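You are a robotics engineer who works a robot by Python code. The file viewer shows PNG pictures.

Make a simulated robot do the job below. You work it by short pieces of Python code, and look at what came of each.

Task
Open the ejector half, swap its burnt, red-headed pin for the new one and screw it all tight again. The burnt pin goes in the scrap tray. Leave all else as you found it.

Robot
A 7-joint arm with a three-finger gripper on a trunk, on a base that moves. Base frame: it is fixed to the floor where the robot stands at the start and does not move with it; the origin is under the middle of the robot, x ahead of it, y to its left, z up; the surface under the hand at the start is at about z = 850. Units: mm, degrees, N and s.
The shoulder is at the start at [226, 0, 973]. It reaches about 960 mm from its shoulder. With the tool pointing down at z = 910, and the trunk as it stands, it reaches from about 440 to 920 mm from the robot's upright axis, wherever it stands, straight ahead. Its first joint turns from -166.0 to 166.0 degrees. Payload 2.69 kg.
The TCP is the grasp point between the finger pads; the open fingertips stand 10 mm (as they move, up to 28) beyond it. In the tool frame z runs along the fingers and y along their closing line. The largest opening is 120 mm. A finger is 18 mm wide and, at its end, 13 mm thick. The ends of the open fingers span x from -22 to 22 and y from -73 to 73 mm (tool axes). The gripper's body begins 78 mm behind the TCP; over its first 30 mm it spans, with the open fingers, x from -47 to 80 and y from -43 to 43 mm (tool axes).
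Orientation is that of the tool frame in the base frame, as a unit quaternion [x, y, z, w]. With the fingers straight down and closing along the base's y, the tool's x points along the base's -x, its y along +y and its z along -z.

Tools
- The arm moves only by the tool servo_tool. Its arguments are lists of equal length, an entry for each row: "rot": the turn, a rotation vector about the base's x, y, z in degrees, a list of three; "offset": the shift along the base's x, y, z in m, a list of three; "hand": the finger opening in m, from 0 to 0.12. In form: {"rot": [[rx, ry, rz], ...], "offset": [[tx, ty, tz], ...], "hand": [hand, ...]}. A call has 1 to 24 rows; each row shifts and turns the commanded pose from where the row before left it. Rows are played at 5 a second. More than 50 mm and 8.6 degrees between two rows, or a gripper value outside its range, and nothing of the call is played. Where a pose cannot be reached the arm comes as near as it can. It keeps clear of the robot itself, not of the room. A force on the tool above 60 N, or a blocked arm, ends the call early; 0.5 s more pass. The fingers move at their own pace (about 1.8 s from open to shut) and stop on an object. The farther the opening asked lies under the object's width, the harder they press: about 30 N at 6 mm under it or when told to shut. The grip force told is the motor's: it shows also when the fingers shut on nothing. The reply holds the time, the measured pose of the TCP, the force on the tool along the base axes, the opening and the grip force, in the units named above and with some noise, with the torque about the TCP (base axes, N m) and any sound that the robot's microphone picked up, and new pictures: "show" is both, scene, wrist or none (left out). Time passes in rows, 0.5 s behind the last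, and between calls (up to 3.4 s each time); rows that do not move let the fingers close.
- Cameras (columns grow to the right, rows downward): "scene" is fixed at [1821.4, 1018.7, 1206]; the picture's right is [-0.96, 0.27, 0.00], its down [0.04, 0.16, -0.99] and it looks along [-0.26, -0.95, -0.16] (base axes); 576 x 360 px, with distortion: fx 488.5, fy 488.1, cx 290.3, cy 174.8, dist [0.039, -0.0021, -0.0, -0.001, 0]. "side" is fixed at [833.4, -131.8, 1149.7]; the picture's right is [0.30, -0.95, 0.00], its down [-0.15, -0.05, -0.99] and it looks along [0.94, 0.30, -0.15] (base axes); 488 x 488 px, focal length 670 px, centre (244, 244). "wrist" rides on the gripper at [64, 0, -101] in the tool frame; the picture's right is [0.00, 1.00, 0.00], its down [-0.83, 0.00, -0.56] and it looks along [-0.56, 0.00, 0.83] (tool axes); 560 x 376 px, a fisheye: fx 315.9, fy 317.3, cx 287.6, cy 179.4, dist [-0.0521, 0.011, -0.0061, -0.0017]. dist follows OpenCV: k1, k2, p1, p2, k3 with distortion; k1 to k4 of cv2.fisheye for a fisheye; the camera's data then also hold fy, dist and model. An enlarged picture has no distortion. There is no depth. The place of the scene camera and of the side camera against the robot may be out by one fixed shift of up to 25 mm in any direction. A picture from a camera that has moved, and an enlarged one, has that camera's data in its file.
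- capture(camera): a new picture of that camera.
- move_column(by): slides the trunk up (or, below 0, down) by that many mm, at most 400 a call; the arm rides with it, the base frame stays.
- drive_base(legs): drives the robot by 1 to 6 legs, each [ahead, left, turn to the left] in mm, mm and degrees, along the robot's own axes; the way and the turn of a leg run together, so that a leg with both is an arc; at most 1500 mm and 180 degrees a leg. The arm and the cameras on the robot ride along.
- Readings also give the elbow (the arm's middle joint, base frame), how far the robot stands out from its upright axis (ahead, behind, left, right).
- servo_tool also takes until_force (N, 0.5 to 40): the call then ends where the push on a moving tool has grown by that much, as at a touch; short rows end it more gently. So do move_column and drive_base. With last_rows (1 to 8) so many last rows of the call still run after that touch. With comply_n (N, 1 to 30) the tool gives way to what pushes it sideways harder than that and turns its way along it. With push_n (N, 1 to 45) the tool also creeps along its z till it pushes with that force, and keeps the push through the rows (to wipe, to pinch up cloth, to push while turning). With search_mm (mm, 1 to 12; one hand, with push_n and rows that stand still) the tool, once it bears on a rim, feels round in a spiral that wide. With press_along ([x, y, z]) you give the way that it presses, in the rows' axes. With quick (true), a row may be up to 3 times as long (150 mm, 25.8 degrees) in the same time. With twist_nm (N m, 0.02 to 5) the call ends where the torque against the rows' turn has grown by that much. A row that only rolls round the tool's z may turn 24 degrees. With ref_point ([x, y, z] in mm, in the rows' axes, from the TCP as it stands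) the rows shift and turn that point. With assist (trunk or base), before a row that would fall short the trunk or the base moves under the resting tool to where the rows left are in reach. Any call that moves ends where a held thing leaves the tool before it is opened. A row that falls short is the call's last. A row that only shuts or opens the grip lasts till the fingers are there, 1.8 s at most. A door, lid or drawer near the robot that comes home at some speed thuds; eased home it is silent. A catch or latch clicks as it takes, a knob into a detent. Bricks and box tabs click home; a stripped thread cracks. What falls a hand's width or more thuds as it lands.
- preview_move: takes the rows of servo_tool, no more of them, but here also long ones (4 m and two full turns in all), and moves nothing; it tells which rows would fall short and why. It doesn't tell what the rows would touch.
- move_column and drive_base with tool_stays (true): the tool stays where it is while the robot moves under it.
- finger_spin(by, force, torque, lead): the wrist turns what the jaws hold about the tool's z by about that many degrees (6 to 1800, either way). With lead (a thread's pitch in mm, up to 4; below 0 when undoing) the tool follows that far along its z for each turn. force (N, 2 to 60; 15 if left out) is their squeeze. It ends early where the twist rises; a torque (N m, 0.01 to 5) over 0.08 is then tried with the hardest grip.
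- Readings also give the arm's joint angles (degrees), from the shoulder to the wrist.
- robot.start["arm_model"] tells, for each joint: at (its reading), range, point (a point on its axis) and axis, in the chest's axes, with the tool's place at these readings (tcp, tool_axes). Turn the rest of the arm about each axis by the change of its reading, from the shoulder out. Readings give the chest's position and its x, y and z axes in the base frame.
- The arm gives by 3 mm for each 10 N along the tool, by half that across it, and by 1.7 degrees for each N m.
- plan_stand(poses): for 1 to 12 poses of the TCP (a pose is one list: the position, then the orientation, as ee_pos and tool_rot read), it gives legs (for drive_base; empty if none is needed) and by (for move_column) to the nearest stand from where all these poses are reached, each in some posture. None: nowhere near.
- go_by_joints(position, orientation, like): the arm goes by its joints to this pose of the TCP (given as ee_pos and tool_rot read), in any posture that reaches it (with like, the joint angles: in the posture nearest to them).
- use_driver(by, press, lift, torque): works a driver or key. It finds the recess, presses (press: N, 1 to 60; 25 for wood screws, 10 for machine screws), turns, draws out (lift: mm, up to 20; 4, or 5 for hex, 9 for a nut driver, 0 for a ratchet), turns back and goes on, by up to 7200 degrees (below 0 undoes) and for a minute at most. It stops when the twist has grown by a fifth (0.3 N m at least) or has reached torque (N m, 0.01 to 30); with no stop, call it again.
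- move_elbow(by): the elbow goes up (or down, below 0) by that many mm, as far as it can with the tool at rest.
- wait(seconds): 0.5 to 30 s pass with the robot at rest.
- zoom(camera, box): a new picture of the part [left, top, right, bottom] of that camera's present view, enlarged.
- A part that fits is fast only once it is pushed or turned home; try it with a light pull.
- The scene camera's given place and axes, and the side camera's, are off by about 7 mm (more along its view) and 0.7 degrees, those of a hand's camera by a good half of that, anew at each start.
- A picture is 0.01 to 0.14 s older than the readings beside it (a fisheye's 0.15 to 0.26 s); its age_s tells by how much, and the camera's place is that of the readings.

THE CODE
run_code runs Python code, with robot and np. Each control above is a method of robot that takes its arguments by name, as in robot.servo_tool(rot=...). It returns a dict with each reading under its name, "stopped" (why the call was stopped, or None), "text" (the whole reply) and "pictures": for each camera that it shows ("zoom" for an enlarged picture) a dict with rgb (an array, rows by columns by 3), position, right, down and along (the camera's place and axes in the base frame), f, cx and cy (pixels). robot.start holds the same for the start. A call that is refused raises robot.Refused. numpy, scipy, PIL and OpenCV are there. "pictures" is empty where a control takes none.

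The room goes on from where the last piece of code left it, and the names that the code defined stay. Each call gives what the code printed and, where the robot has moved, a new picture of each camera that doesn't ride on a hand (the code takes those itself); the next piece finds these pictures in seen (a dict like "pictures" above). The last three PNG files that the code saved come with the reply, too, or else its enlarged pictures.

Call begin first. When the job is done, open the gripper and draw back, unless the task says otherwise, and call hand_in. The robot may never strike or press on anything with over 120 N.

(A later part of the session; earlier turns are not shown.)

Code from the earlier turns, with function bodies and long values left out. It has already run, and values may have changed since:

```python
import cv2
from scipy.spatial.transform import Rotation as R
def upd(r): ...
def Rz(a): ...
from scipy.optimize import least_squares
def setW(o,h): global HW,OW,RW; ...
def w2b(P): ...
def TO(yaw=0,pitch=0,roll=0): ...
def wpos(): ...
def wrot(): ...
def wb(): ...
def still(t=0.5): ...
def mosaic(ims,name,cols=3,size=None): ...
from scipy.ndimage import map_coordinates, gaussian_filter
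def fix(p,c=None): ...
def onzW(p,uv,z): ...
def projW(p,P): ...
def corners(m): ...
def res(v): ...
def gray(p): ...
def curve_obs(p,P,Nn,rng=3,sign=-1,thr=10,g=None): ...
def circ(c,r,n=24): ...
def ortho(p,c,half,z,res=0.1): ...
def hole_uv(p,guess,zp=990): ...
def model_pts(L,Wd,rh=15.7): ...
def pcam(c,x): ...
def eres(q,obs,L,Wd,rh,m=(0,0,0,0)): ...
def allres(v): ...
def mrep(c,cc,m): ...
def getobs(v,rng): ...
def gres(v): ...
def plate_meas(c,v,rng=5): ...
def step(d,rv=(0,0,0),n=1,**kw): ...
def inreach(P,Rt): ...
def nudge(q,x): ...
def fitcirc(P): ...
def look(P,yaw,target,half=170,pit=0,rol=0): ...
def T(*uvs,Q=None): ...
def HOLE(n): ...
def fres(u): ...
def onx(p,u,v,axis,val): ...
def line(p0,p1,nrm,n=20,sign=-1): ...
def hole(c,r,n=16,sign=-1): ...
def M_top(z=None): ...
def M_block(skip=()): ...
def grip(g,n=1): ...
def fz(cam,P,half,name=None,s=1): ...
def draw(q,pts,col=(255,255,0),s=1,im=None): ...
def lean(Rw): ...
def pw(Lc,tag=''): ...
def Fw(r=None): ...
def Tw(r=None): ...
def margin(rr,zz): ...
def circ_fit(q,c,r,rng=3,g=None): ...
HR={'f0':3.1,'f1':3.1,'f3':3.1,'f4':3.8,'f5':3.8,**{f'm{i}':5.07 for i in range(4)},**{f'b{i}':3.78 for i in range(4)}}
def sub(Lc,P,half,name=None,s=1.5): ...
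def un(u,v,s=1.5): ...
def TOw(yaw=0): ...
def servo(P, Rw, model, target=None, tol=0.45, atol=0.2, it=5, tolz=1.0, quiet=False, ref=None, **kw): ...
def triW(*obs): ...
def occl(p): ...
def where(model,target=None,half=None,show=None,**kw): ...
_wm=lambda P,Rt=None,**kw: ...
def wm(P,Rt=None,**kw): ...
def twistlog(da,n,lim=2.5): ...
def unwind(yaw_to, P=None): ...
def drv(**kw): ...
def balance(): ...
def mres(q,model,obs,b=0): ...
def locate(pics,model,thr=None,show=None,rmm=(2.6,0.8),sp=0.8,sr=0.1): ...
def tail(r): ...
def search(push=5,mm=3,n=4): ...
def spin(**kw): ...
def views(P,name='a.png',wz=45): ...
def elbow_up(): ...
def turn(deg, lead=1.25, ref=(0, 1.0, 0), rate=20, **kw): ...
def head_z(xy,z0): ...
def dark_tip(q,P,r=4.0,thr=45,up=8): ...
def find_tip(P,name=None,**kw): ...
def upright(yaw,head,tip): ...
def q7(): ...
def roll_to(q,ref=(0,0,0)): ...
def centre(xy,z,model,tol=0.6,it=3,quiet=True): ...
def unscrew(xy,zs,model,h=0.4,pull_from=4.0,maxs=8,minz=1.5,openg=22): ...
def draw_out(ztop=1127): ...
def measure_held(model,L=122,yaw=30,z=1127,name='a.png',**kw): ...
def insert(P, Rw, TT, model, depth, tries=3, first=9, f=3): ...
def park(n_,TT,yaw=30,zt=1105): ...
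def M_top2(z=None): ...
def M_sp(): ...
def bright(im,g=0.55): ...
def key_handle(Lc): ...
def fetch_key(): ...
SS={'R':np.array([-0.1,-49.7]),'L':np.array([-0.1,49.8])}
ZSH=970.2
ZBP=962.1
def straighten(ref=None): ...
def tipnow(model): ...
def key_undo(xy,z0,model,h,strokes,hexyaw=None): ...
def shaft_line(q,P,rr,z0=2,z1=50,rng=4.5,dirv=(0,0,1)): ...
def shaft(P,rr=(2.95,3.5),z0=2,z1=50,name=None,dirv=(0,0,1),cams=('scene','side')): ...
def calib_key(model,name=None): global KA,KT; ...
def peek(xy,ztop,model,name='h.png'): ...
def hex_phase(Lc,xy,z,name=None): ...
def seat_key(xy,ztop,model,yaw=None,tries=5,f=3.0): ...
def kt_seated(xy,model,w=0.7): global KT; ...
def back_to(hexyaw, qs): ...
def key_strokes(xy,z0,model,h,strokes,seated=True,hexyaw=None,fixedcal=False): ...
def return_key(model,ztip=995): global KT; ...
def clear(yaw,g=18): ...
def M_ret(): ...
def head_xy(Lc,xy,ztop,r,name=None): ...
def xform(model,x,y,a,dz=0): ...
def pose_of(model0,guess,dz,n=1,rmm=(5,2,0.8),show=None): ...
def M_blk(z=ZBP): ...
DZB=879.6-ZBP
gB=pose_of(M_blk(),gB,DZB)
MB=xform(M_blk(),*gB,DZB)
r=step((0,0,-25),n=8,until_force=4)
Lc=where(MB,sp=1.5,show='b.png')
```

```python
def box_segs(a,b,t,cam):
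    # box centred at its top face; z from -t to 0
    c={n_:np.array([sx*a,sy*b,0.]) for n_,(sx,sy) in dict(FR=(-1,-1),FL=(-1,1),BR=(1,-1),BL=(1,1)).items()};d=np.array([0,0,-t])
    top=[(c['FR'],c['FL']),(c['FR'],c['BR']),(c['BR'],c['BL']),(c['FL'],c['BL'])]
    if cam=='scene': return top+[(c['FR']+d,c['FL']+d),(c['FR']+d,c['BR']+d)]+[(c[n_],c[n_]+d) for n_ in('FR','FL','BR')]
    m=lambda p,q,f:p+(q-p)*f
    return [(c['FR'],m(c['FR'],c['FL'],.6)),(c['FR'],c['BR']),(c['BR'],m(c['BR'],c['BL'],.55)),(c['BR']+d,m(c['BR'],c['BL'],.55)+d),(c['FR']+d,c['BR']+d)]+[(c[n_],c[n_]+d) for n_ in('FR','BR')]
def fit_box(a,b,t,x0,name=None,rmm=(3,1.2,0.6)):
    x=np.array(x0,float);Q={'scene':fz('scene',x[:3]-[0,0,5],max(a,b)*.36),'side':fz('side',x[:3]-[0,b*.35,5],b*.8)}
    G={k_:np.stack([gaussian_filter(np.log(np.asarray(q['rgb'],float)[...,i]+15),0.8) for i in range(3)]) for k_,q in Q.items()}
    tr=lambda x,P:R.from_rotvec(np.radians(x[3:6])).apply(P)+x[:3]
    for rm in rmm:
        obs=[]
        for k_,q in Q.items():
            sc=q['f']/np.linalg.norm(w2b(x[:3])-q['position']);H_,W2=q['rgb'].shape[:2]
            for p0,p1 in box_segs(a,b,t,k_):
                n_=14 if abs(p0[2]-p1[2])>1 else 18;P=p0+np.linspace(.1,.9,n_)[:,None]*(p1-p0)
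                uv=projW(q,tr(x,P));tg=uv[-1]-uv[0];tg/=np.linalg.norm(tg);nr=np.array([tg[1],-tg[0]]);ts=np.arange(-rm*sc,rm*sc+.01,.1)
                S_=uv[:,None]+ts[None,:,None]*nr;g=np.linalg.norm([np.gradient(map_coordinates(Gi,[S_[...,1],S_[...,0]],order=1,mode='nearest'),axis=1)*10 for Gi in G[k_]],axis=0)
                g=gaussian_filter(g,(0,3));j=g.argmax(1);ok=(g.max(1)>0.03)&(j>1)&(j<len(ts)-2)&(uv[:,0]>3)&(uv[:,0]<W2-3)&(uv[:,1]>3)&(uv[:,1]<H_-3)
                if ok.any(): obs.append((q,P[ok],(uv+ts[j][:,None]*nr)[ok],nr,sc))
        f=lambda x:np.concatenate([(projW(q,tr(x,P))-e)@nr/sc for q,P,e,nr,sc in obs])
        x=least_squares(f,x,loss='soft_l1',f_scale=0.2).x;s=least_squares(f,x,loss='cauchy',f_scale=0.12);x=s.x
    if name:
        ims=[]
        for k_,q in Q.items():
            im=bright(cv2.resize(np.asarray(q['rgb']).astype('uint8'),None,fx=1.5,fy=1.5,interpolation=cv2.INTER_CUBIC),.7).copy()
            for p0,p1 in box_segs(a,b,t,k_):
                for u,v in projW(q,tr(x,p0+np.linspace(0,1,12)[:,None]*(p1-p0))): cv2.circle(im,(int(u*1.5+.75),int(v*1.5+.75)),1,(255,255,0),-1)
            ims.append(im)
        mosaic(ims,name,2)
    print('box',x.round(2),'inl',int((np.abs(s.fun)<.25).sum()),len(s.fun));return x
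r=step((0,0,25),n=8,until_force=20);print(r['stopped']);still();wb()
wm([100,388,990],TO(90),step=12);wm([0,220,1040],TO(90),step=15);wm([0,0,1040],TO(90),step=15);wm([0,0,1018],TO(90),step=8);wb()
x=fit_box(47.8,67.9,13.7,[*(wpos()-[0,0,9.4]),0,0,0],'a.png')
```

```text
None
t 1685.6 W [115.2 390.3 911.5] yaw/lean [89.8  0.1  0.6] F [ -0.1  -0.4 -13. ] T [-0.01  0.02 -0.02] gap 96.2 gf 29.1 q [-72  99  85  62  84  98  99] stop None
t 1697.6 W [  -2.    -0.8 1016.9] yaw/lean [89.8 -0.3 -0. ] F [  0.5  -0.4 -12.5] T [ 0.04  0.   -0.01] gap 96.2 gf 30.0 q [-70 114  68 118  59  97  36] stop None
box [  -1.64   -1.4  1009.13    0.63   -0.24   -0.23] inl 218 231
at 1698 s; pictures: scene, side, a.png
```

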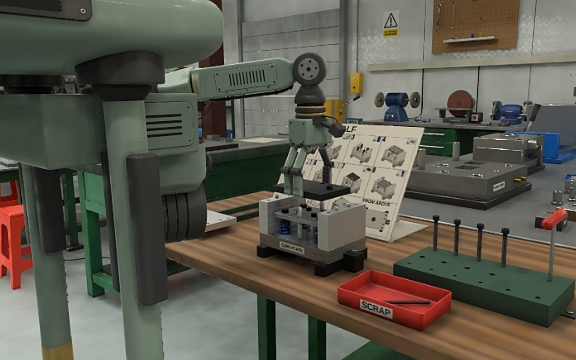

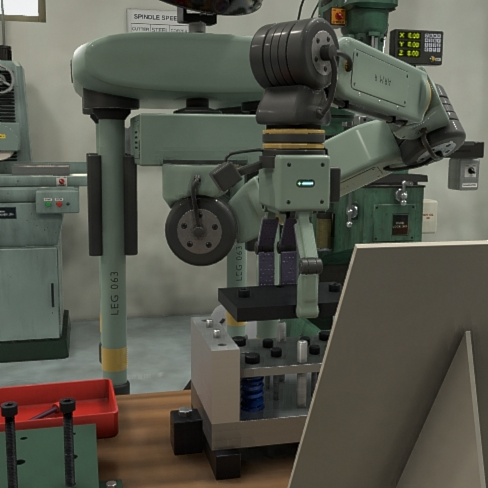

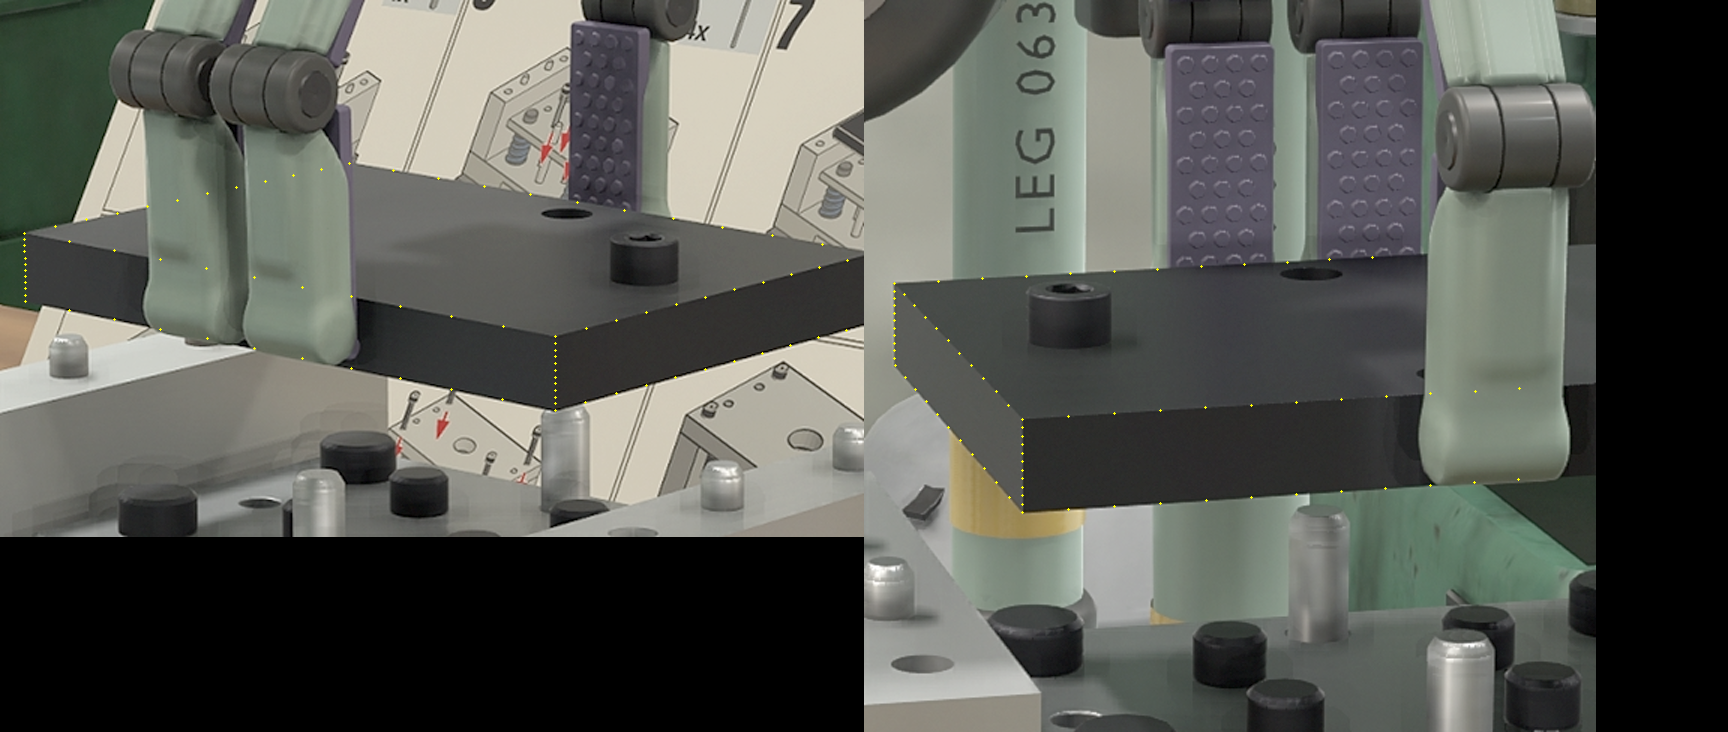

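```python
def servo_box(a,b,t,x,target,tol=0.45,atol=0.2,it=6,tolz=1.0):
    target=np.array(target,float)
    for i in range(it):
        d=target-x[:3];rv=-x[3:6]
        if np.hypot(*d[:2])<tol and abs(d[2])<tolz and np.abs(rv).max()<atol: break
        if np.abs(rv).max()<atol: rv=rv*0
        n=int(max(1,np.ceil(np.linalg.norm(d)/4)))
        r=step(d,rv,n,ref_point=list(RW.apply(x[:3]-wpos())),until_force=10);still()
        if r['stopped']: print(r['stopped']);wb();raise RuntimeError('touch')
        x=fit_box(a,b,t,np.r_[target,x[3:6]+rv])
    return x
x=servo_box(47.8,67.9,13.7,x,[-0.15,0.05,990],tol=0.7)
x=servo_box(47.8,67.9,13.7,x,[-0.15,0.05,985],tol=0.45,tolz=0.9)
r=step((0,0,-9),n=7,until_force=6);print(r['stopped']);still();wb()
x=fit_box(47.8,67.9,13.7,np.r_[x[:2],wpos()[2]-8.5,x[3:]],'a.png')
```

```text
box [ -0.15   0.54 990.49   0.3    0.18  -0.15] inl 201 212
box [  0.06  -0.   990.52  -0.02  -0.1    0.29] inl 212 222
box [  0.62  -0.08 989.1   -0.01  -0.03  -0.14] inl 202 208
box [ -0.95  -0.61 990.62   0.01  -0.05  -0.18] inl 204 216
box [  0.34  -0.   989.2   -0.03  -0.04  -0.13] inl 201 207
box [ -0.98  -0.57 984.73  -0.01  -0.04  -0.18] inl 199 214
box [ -0.41   0.28 984.89  -0.02  -0.05  -0.23] inl 197 212
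box [  0.07   0.3  985.47   0.02   0.02   0.27] inl 205 215
box [  0.72   0.29 984.99   0.01   0.07  -0.23] inl 186 198
box [ -0.47  -0.35 985.05   0.02   0.06  -0.22] inl 191 211
box [ -0.12   0.14 985.35  -0.29  -0.22   0.27] inl 199 220
None
t 1712.8 W [  1.6   1.1 985. ] yaw/lean [90.  -0.1  1. ] F [ -0.7  -1.4 -11.9] T [-0.04 -0.03 -0.09] gap 96.2 gf 29.5 q [-71 111  71 120  62  94  36] stop None
box [ -0.18   0.48 976.92  -0.36  -0.24   0.14] inl 151 165
at 1713 s; pictures: scene, side, a.png
```

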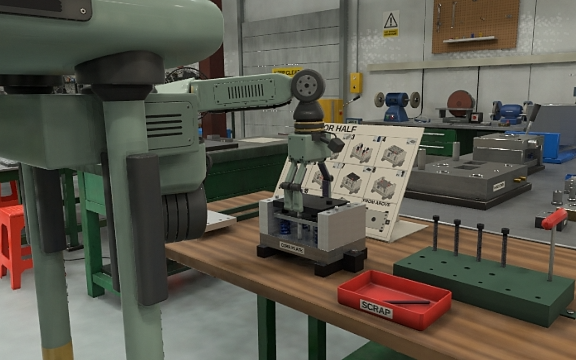

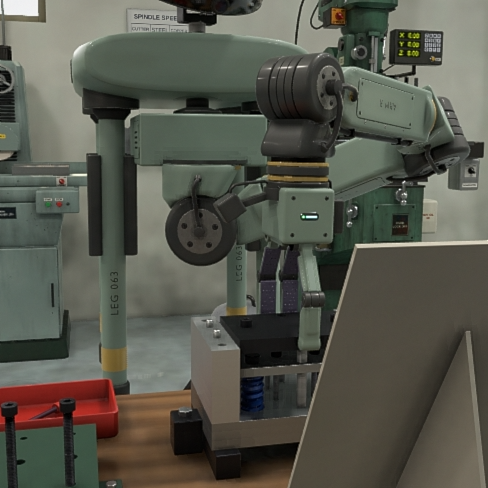

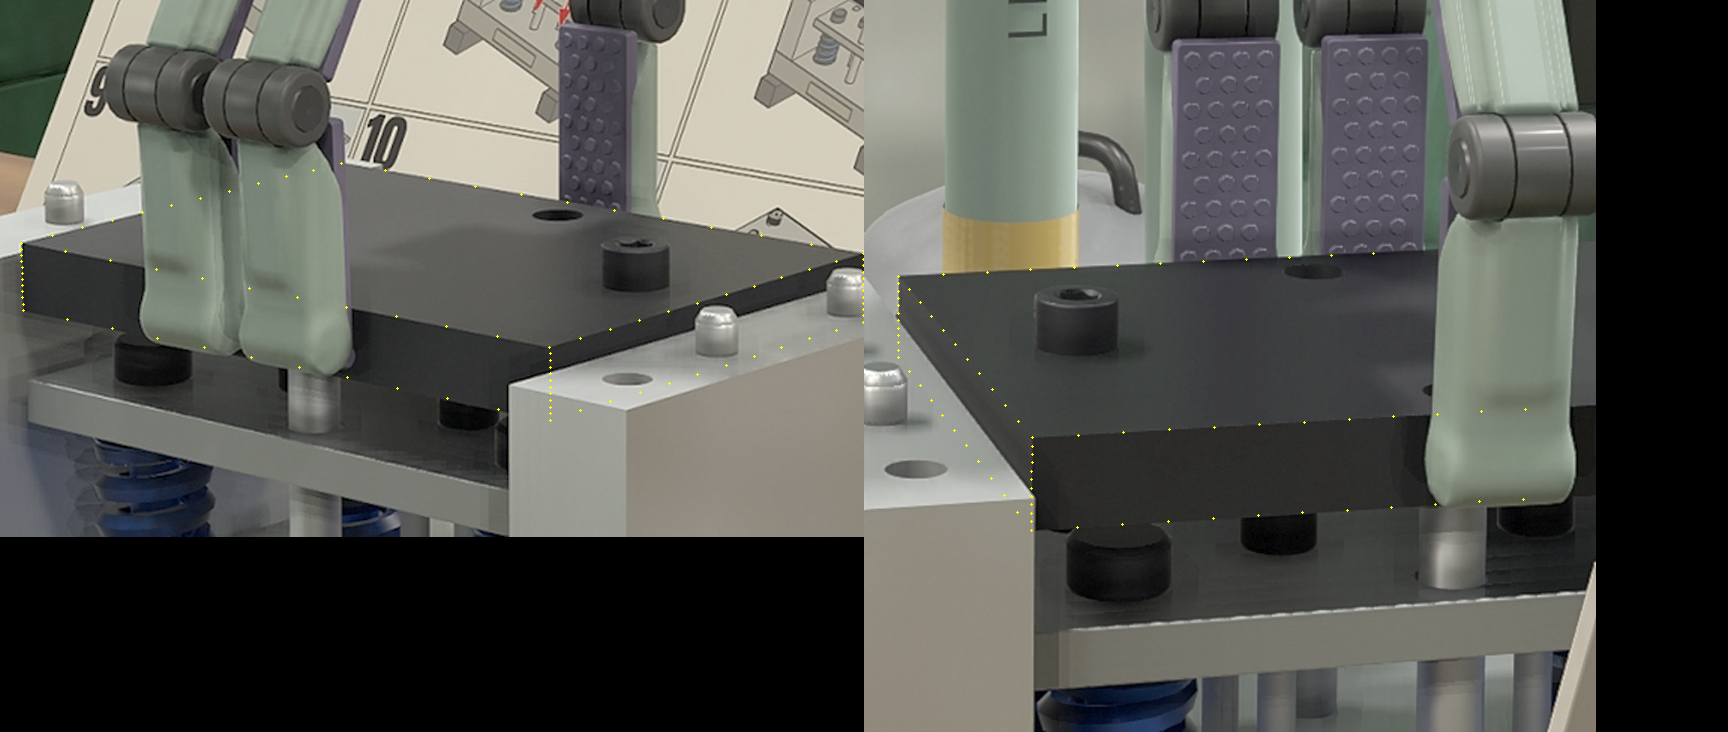

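```python
r=step((0,-0.3,-10),(0.3,0.2,0),n=8,until_force=6);print(r['stopped']);still();wb()
r=step((0,0,-7),n=7,until_force=7);print(r['stopped']);still();wb()
for i in range(4):
    if Fw()[2]>-3: break
    step((0,0,-1.2),n=1);still();wb()
x=fit_box(47.8,67.9,13.7,np.r_[0,0,wpos()[2]-8.5,0,0,0],'a.png')
```

```text
stopped in row 6: the force on the tool changed by as much as was asked; the commanded pose now lies on the row's line, as far along as the tool got
t 1715.0 W [  0.4   1.5 979.9] yaw/lean [89.9  0.   0.9] F [ -0.3  -3.2 -13.7] T [-0.05 -0.04 -0.06] gap 96.2 gf 29.8 q [-70 111  72 121  62  93  36] stop None
None
t 1717.2 W [ -0.    0.9 973.6] yaw/lean [90.   0.   0.9] F [  1.5  -2.8 -11.1] T [-0.04 -0.06  0.02] gap 96.2 gf 30.0 q [-70 110  72 121  63  93  35] stop None
t 1718.3 W [ -0.1   0.8 972.4] yaw/lean [90.  -0.1  0.9] F [  3.5  -1.6 -12.3] T [-0.05 -0.08 -0.03] gap 96.2 gf 30.0 q [-70 110  72 122  63  93  35] stop None
t 1719.2 W [ -0.9   2.2 971.1] yaw/lean [90.  -0.1  0.9] F [  4.4  -0.  -11.2] T [-0.02 -0.05  0.04] gap 96.2 gf 29.3 q [-70 110  72 122  63  93  35] stop None
t 1720.1 W [ -0.8   2.1 970.9] yaw/lean [90.   0.1  1. ] F [ 3.4 -1.1 -6.4] T [-0.03  0.13  0.  ] gap 96.2 gf 29.8 q [-70 110  73 122  63  93  35] stop None
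t 1721.1 W [ -0.8   2.1 971. ] yaw/lean [90.   0.1  1. ] F [ 5.  -1.4 -4.2] T [0.07 0.35 0.04] gap 96.2 gf 30.0 q [-70 110  73 122  63  93  35] stop None
box [ -0.15   0.42 962.43   0.09  -0.11   0.59] inl 109 134
at 1721 s; pictures: scene, side, a.png
```

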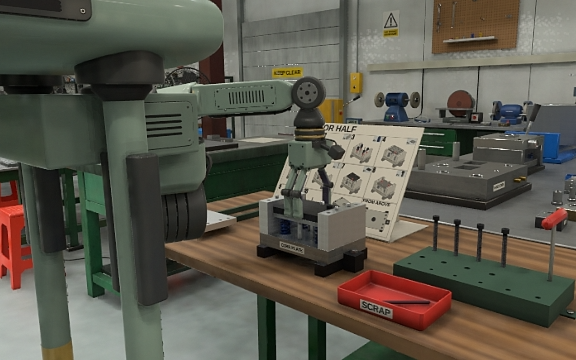

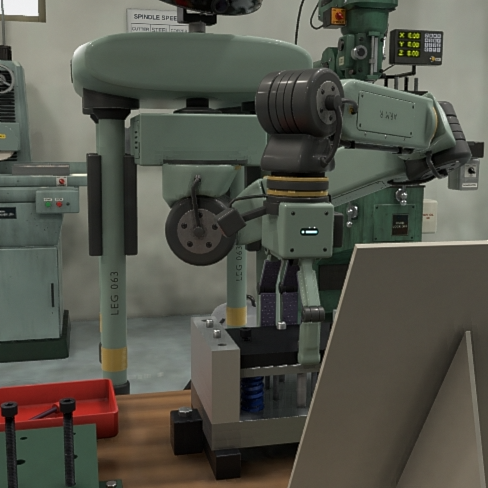

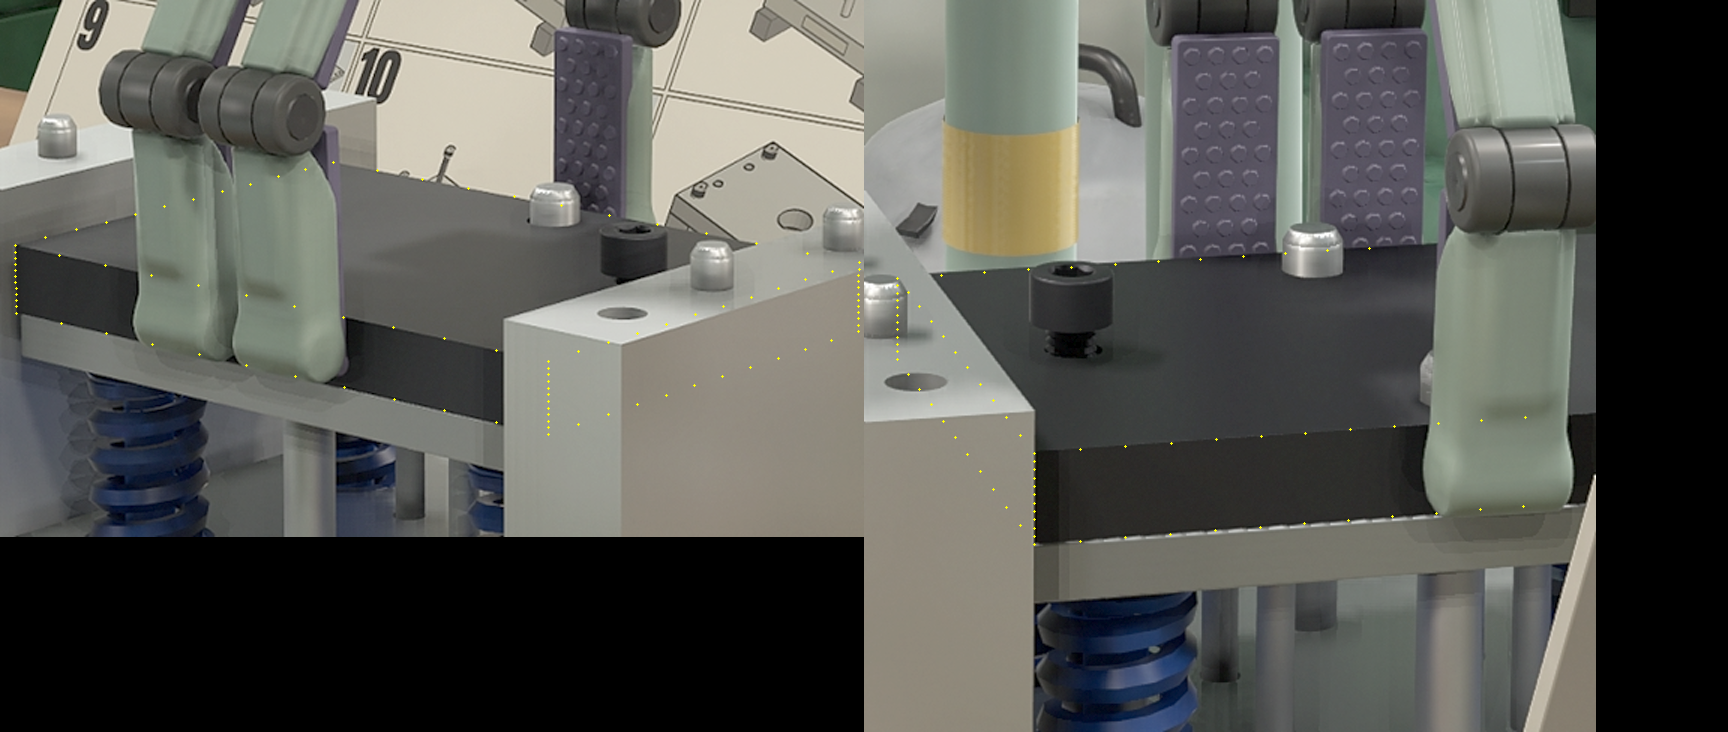

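```python
step((0.5,-0.3,0),n=1);still()
grip(108);still();r=step((0,0,45),n=9,until_force=4);print(r['stopped']);still()
wm([-35,0,1065],TO(0),hand=0.12)
Lc=where(M_sp());pw(Lc);q=sub(Lc,[0,0,965],130)
mosaic([bright(ortho(q,[0,0],80,z,0.2)) for z in(ZBP,ZSH+5)],'o1.png',2)
qs=fz('scene',[0,0,965],20,'o2.png',s=2);qd=fz('side',[*SS['R'],975],22,'o3.png')
```

```text
None
 true [ -38.15   -2.09 1066.3 ] [ 0.24 -0.33 -0.23] read [ -37.9   -0.6 1065.4] fit 145 148 0.1
at 1730 s; pictures: scene, side, o1.png, o2.png, o3.png
```

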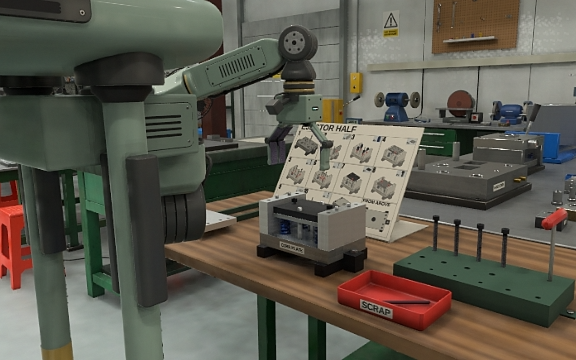

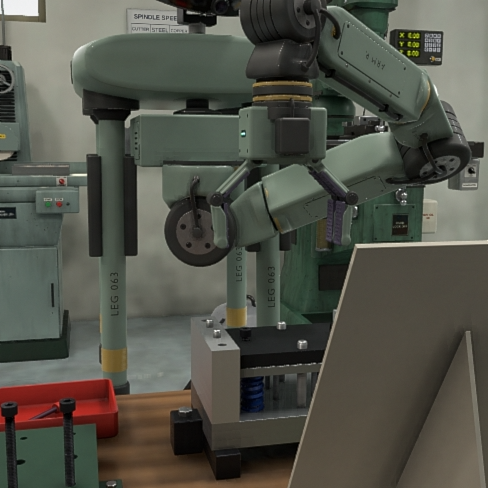

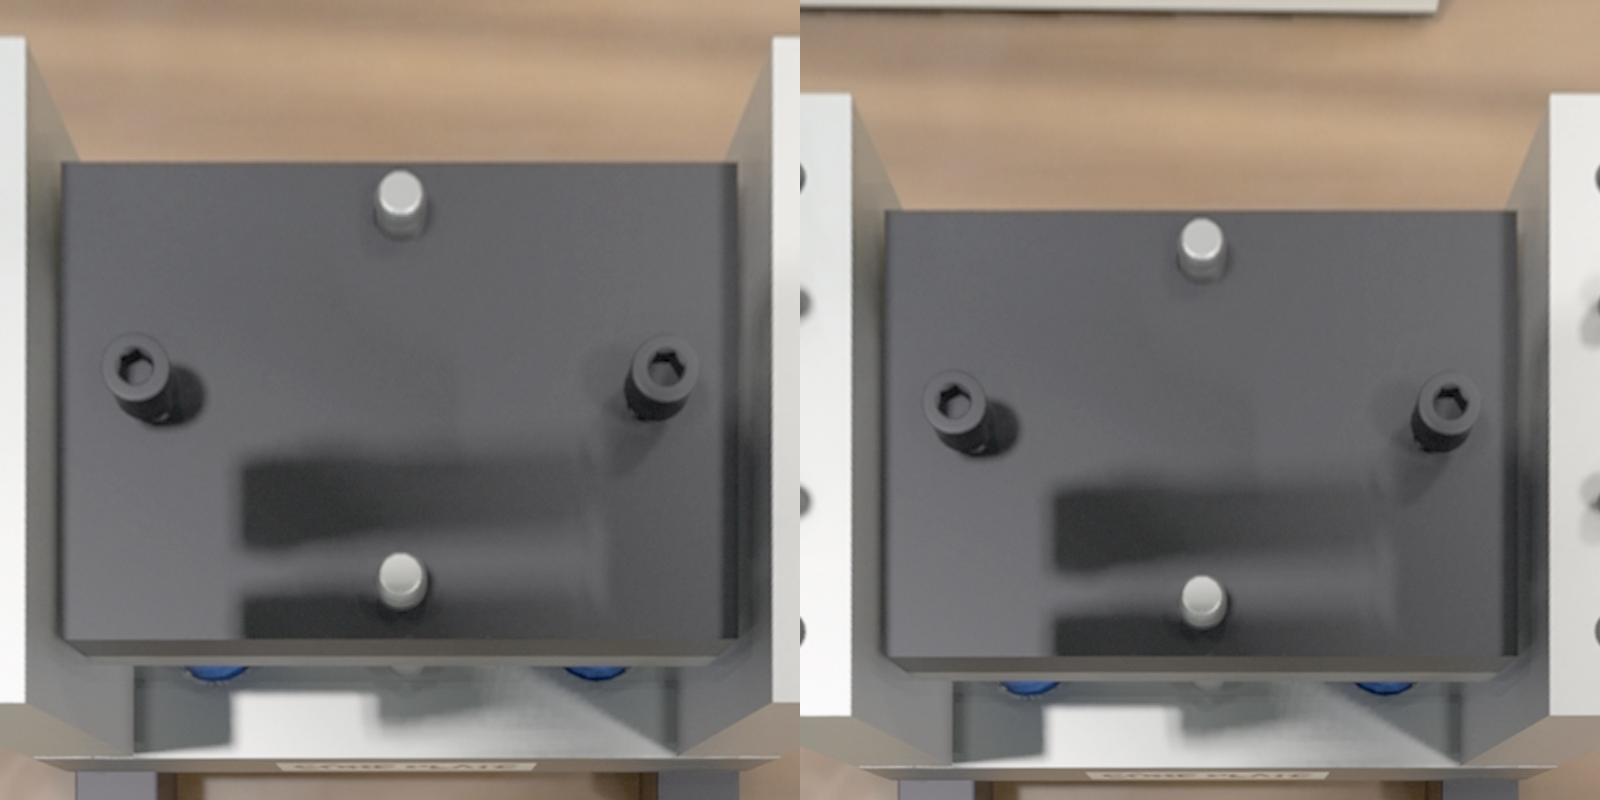

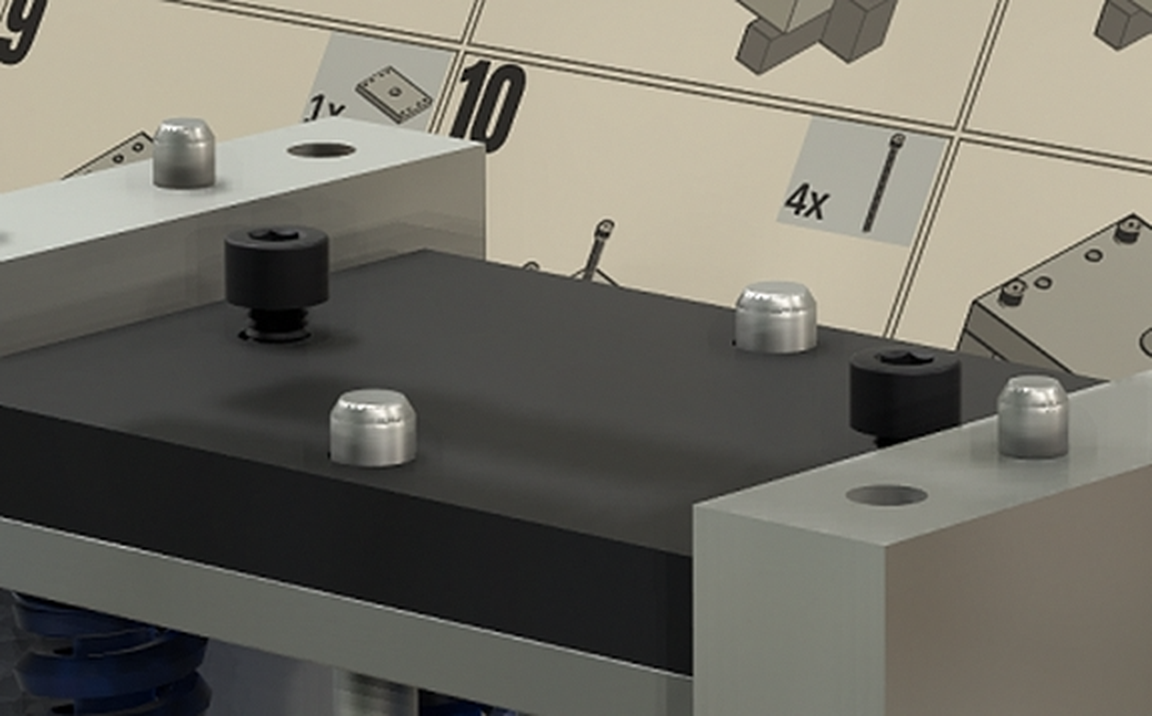

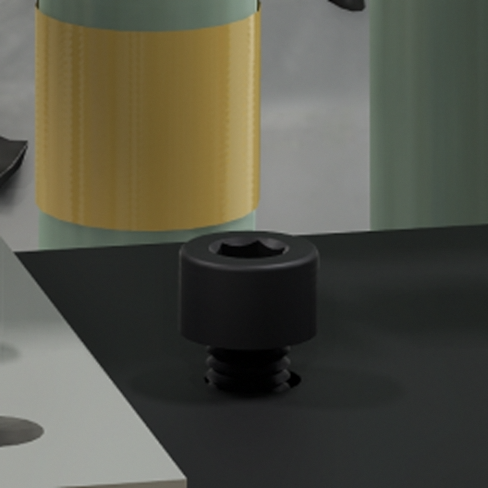

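```python
USED={'b0','b1','b2','b3'};HR['f2']=3.1
fetch_key();KT=np.array([0,0,135.55])
wm([-20,-60,1130],TO(0));calib_key(M_sp());calib_key(M_sp(),'a.png')
hy=peek(SS['R'],ZSH+5,M_sp())
y=back_to(hy,-150);wm([*SS['R'],990+KT[2]],TO(y));elbow_up();calib_key(M_sp())
print(seat_key(SS['R'],ZSH+5,M_sp(),y));wb()
qd=fz('side',[*SS['R'],975],22,'b.png')
```

```text
true [  36.32 -443.64 1074.24] [-0.15  0.06 -0.19] read [  37.7 -442.3 1073.9] fit 152 152 0.03
handle [ 102.363 -446.048] -0.14892816064170286
servo it4 err [-0.15  0.43 -0.02] true [ 102.51 -446.48  992.02] [-0.09  0.04 -0.09] read [ 102.8 -446.4  992.3] fit 128 128 0.03
t 1744.0 W [ 105.  -444.9  990.7] yaw/lean [-0.   0.  -0.3] F [ 0.2  0.7 -0.2] T [0.05 0.02 0.03] gap 15.4 gf 29.7 q [ 12 109  91  57  73 100 110] stop None
 true [ 103.18 -445.78  991.89] [-0.11  0.   -0.11] read [ 105.  -444.9  990.7] fit 128 128 0.03
KT [ -2.23  -0.07 135.54] axis [-0.016  0.001  1.   ] [3.35, 3.2] fit 105 112 yaw -0.0
KT [ -2.55  -0.13 135.54] axis [-0.024 -0.001  1.   ] [3.3, 3.2] fit 105 110 yaw -0.0
hex [ 0.5  31.22] fit 78
KT [ -2.03   0.06 135.53] axis [-0.025 -0.001  1.   ] [3.15, 2.95] fit 47 49 yaw -89.0
(np.float64(5.049036355277394), array([ -0.375, -50.253, 970.151]))
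t 1766.8 W [  -0.2  -48.4 1107.2] yaw/lean [-88.5  -0.1   0.1] F [0.3 0.4 0.6] T [ 0.04 -0.06 -0.03] gap 15.4 gf 29.8 q [ -61  119   61  107   53  106 -150] stop None
at 1767 s; pictures: scene, side, a.png, h.png, b.png
```

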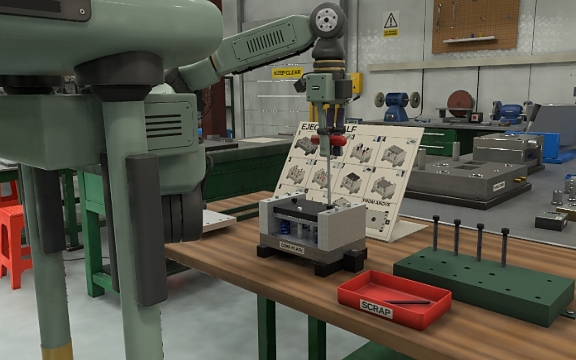

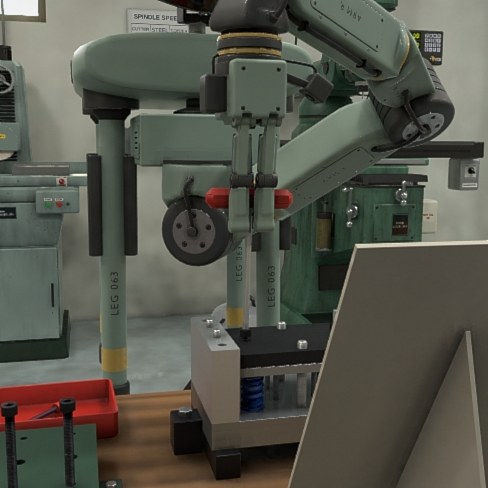

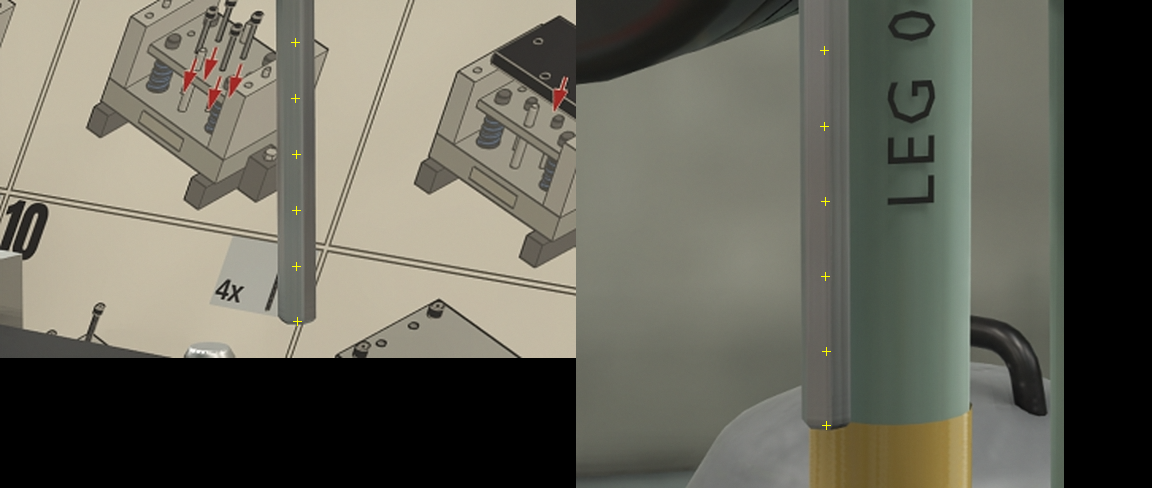

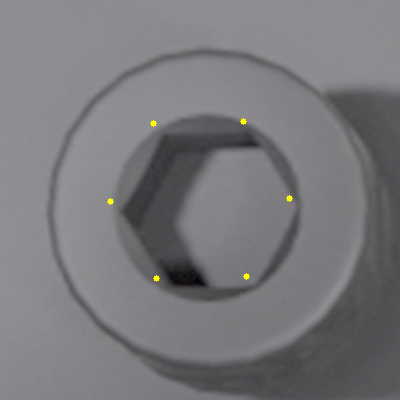

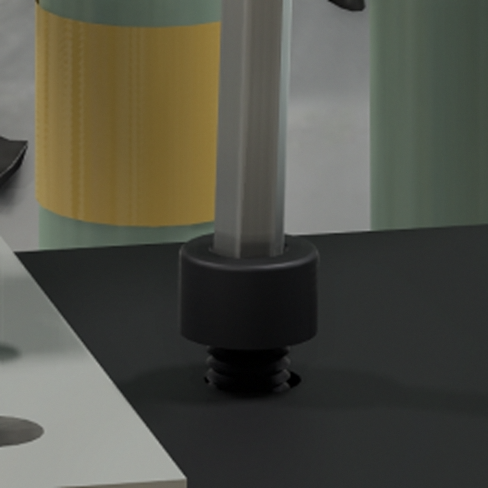

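```python
def cw(deg,ref,push=None,lim=0.12,rate=12):
    kw=dict(twist_nm=lim)
    if push: kw['push_n']=push
    return turn(-deg,lead=0 if push else 1.25,ref=ref,rate=max(rate,deg/24+.01),**kw)
r=cw(150,KT,push=3);print(tail(r));wb()
r=cw(min(150,155-q7()),KT,push=3);print(tail(r));wb()
qd2=fz('side',[*SS['R'],975],22);mosaic([bright(qd['rgb'],.7),bright(qd2['rgb'],.7)],'a.png',2)
```

```text
t 1770.1 W [   0.6  -51.6 1106.2] yaw/lean [121.    0.2  -0.2] F [-1.2  1.1  2.7] T [0.07 0.12 0.03] gap 15.4 gf 29.8 q [-52 108  54 107  60 117  -8] stop None

t 1773.1 W [  -1.6  -50.1 1105.8] yaw/lean [-28.9   0.2  -0.1] F [1.3 0.8 2.6] T [ 0.25 -0.13  0.02] gap 15.4 gf 30.0 q [-53 108  54 107  59 116 142] stop None
at 1773 s; pictures: scene, side, a.png
```

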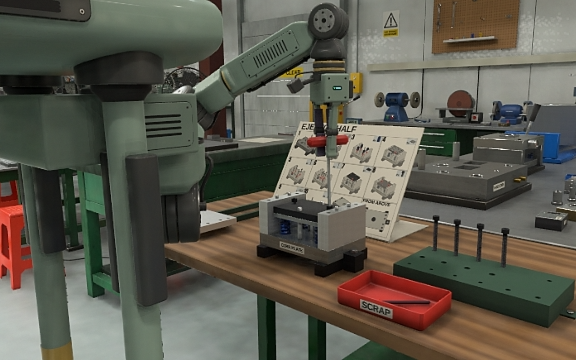

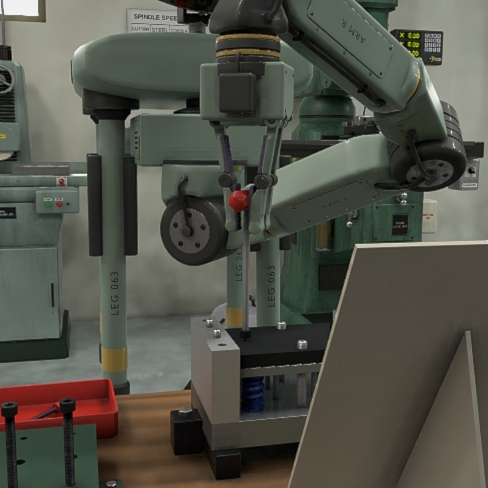

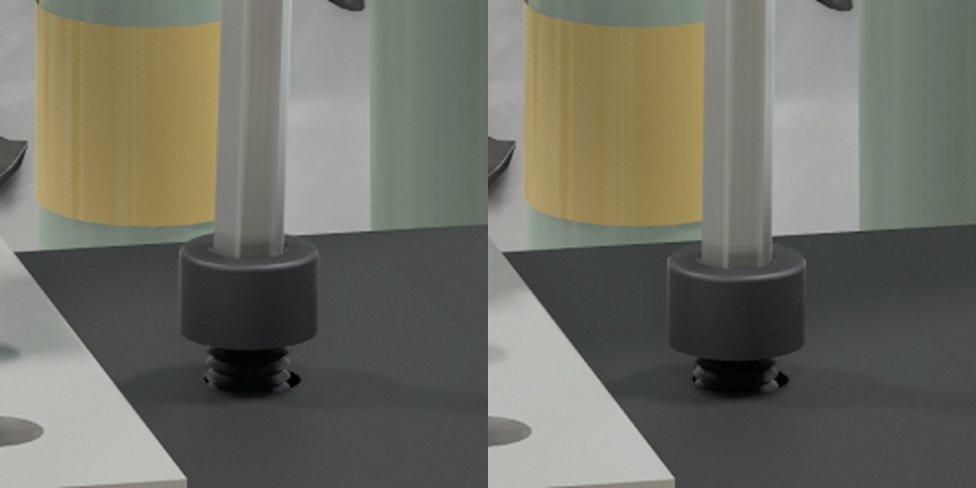

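```python
def key_lift(xy,model,backdir):
    turn(backdir*4,lead=0,ref=KT);still();hy=wrot()[0]
    kt_seated(xy,model)
    r=step((0,0,9.5),n=4,until_force=8);still()
    if r['stopped']: print('lift stopped');wb();raise RuntimeError('lift')
    return hy
def key_in(xy,z0,model,h,hy,maxs=7,fixedcal=False,push_first=False,lim=0.08):
    for i in range(maxs):
        y=back_to(hy,-150);elbow_up()
        if fixedcal: calib_key(model)
        d,tp=seat_key(xy,z0+h,model,y);h=tp[2]+4.9-z0
        a=152-q7();q0=q7()
        if push_first and i==0:
            r=cw(a/2,KT,push=3,lim=0.12)
            if not r['stopped']: r=cw(a/2,KT,push=3,lim=0.12)
        elif h<1.6:
            r=cw(a/2,KT,lim=lim,rate=6.6)
            if not r['stopped']: r=cw(a/2,KT,lim=lim,rate=6.6)
        else: r=cw(a,KT,lim=0.12,rate=14)
        T=Tw()[2];print(i,'h',round(h,2),'turned',round(q7()-q0),'T',round(T,2),'F',Fw().round(1),r['stopped']);h-=1.25*(q7()-q0)/360
        if r['stopped']: return h,True
        hy=key_lift(xy,model,1)
    return h,False
hy=key_lift(SS['R'],M_sp(),1)
h,ok=key_in(SS['R'],ZSH,M_sp(),4.0,hy,fixedcal=True);wb()
qd=fz('side',[*SS['R'],975],22,'a.png')
```

```text
KT [ -2.15   0.39 135.54] axis [-0.026  0.002  1.   ] [3.0, 2.95] fit 40 42 yaw -85.0
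0 h 3.95 turned 296 T 0.03 F [-1.6  1.1 -0.8] None
KT [ -2.6    0.03 135.53] axis [-0.03  -0.003  1.   ] [3.0, 2.95] fit 38 39 yaw -85.0
1 h 2.94 turned 295 T 0.02 F [-1.3  1.9 -0.6] None
KT [ -2.82  -0.03 135.53] axis [-0.031 -0.005  1.   ] [3.0, 2.95] fit 37 39 yaw -84.0
2 h 1.63 turned 297 T 0.01 F [-1.1 -1.4  0.5] None
KT [ -3.09  -0.16 135.53] axis [-0.035 -0.002  0.999] [3.05, 2.95] fit 40 40 yaw -85.0
3 h 0.93 turned 229 T 0.01 F [ 0.3  1.  -0.2] stopped in row 14: the torque grew by the amount asked; the commanded pose is now the measured one
t 1851.3 W [  -1.5  -51.6 1101.7] yaw/lean [38.1  0.1  0.1] F [ 0.3  1.  -0.2] T [-0.01 -0.03  0.01] gap 15.4 gf 30.0 q [-57 113  58 108  56 111  78] stop stopped in row 14: the torque grew by the amount asked; the commanded pose is now the measured one
at 1851 s; pictures: scene, side, a.png
```

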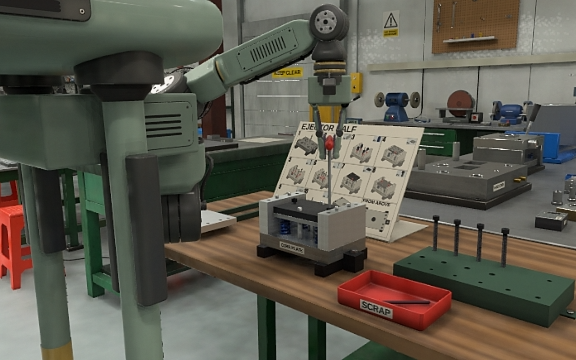

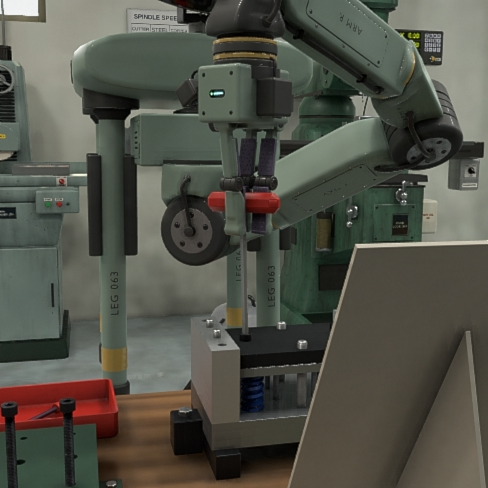

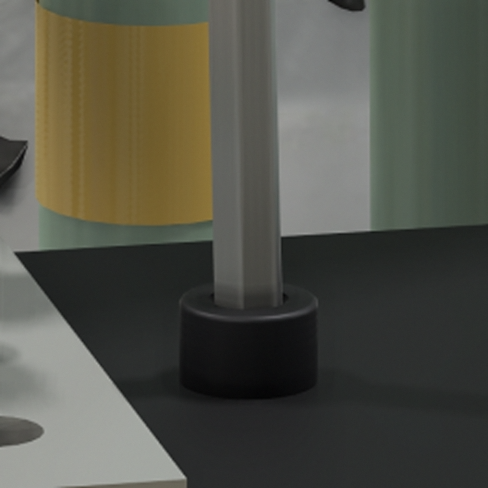

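```python
hyR=key_lift(SS['R'],M_sp(),1);step((0,0,18),n=2);still();back_to(0,120);calib_key(M_sp())
hy=peek(SS['L'],ZSH+5,M_sp())
y=back_to(hy,-150);wm([*SS['L'],990+KT[2]],TO(y))
h,ok=key_in(SS['L'],ZSH,M_sp(),5.0,hy,push_first=True);wb()
qs=fz('scene',[0,0,968],16,'a.png',s=2)
```

```text
KT [ -3.93  -0.07 135.53] axis [-0.031 -0.     1.   ] [3.35, 3.05] fit 122 133 yaw 0.0
hex [ 0.57 53.37] fit 97
0 h 5.82 turned 303 T -0.03 F [0.2 1.1 1.9] None
   on top 0.9 [1.5 0.1] [ 0.9 -0.4 -0.9]
1 h 5.06 turned 299 T 0.01 F [ 0.4 -0.8 -4.1] None
2 h 4.09 turned 299 T 0.01 F [-0.3  0.1 -2.8] None
3 h 3.0 turned 300 T 0.02 F [ 1.8  0.6 -0.2] None
4 h 2.18 turned 232 T -0.02 F [ 0.4 -0.6 -0.5] stopped in row 19: the torque grew by the amount asked; the commanded pose is now the measured one
t 1953.5 W [  -2.4   46.7 1102.1] yaw/lean [51.4  0.2 -0.2] F [ 0.4 -0.6 -0.5] T [-0.01 -0.07 -0.02] gap 15.4 gf 29.7 q [-70 111  57 107  58 112  79] stop stopped in row 19: the torque grew by the amount asked; the commanded pose is now the measured one
at 1953 s; pictures: scene, side, h.png, a.png
```

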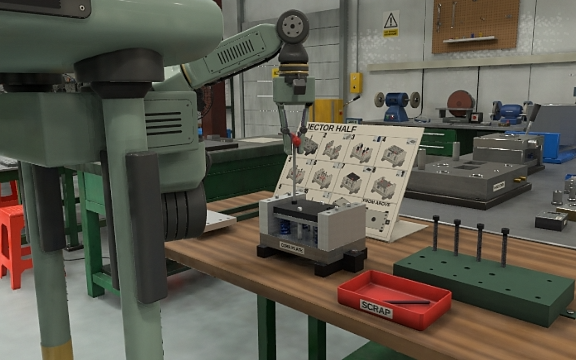

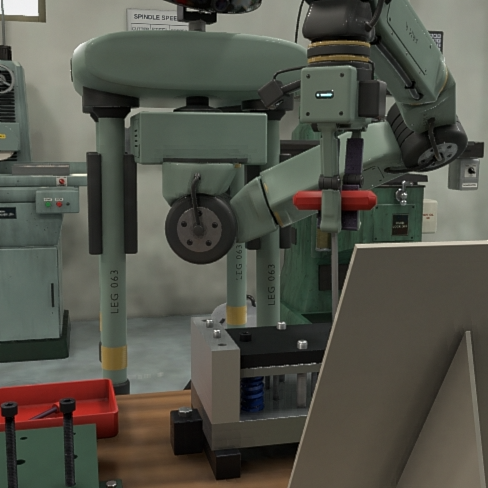

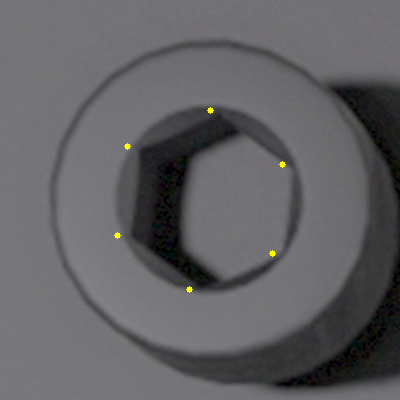

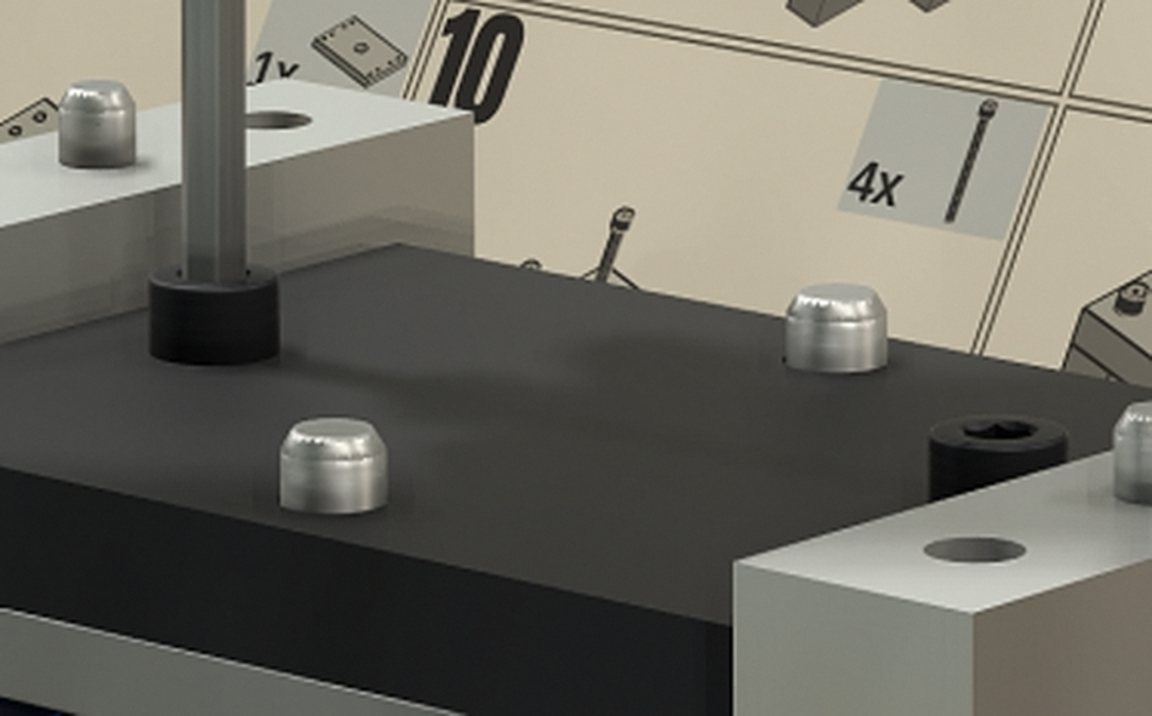

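```python
import inspect
wb()
print(KT, hyR)
```

```text
t 1953.5 W [  -2.4   46.7 1102.1] yaw/lean [51.4  0.2 -0.2] F [ 0.4 -0.6 -0.5] T [-0.01 -0.07 -0.02] gap 15.4 gf 29.7 q [-70 111  57 107  58 112  79] stop stopped in row 19: the torque grew by the amount asked; the commanded pose is now the measured one
[ -3.851   0.057 135.531] 42.31691703044413
at 1953 s; pictures: none, as the robot has not moved
```

```python
def tighten(lim=0.26,da=2.5,maxq=160,verbose=True):
    out=[]
    while q7()<maxq:
        r=turn(-da,lead=1.25,ref=KT)
        robot_r=upd(robot.wait(seconds=0.5))
        out.append((round(q7(),1),round(float(Tw()[2]),3),np.round(Fw(),1).tolist()))
        if r['stopped'] or Tw()[2]>lim: break
    if verbose: print(*[(a,b) for a,b,c in out],out[-1][2],r['stopped'])
    return Tw()[2]>lim
print(tighten(0.25));wb()
```

```text
(81.9, 0.0) (84.2, -0.05) (86.5, 0.01) (90.0, 0.0) (91.5, 0.18) (93.8, 0.19) (96.0, 0.17) (99.0, 0.24) (101.4, 0.19) (103.7, 0.23) (107.1, 0.26) [-0.2, 1.3, -0.4] None
True
t 1965.8 W [  -3.1   48.6 1105.8] yaw/lean [24.3 -0.  -0.1] F [-0.2  1.3 -0.4] T [0.01 0.02 0.26] gap 15.4 gf 29.9 q [-71 112  58 107  57 112 107] stop None
at 1966 s; pictures: scene, side
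```

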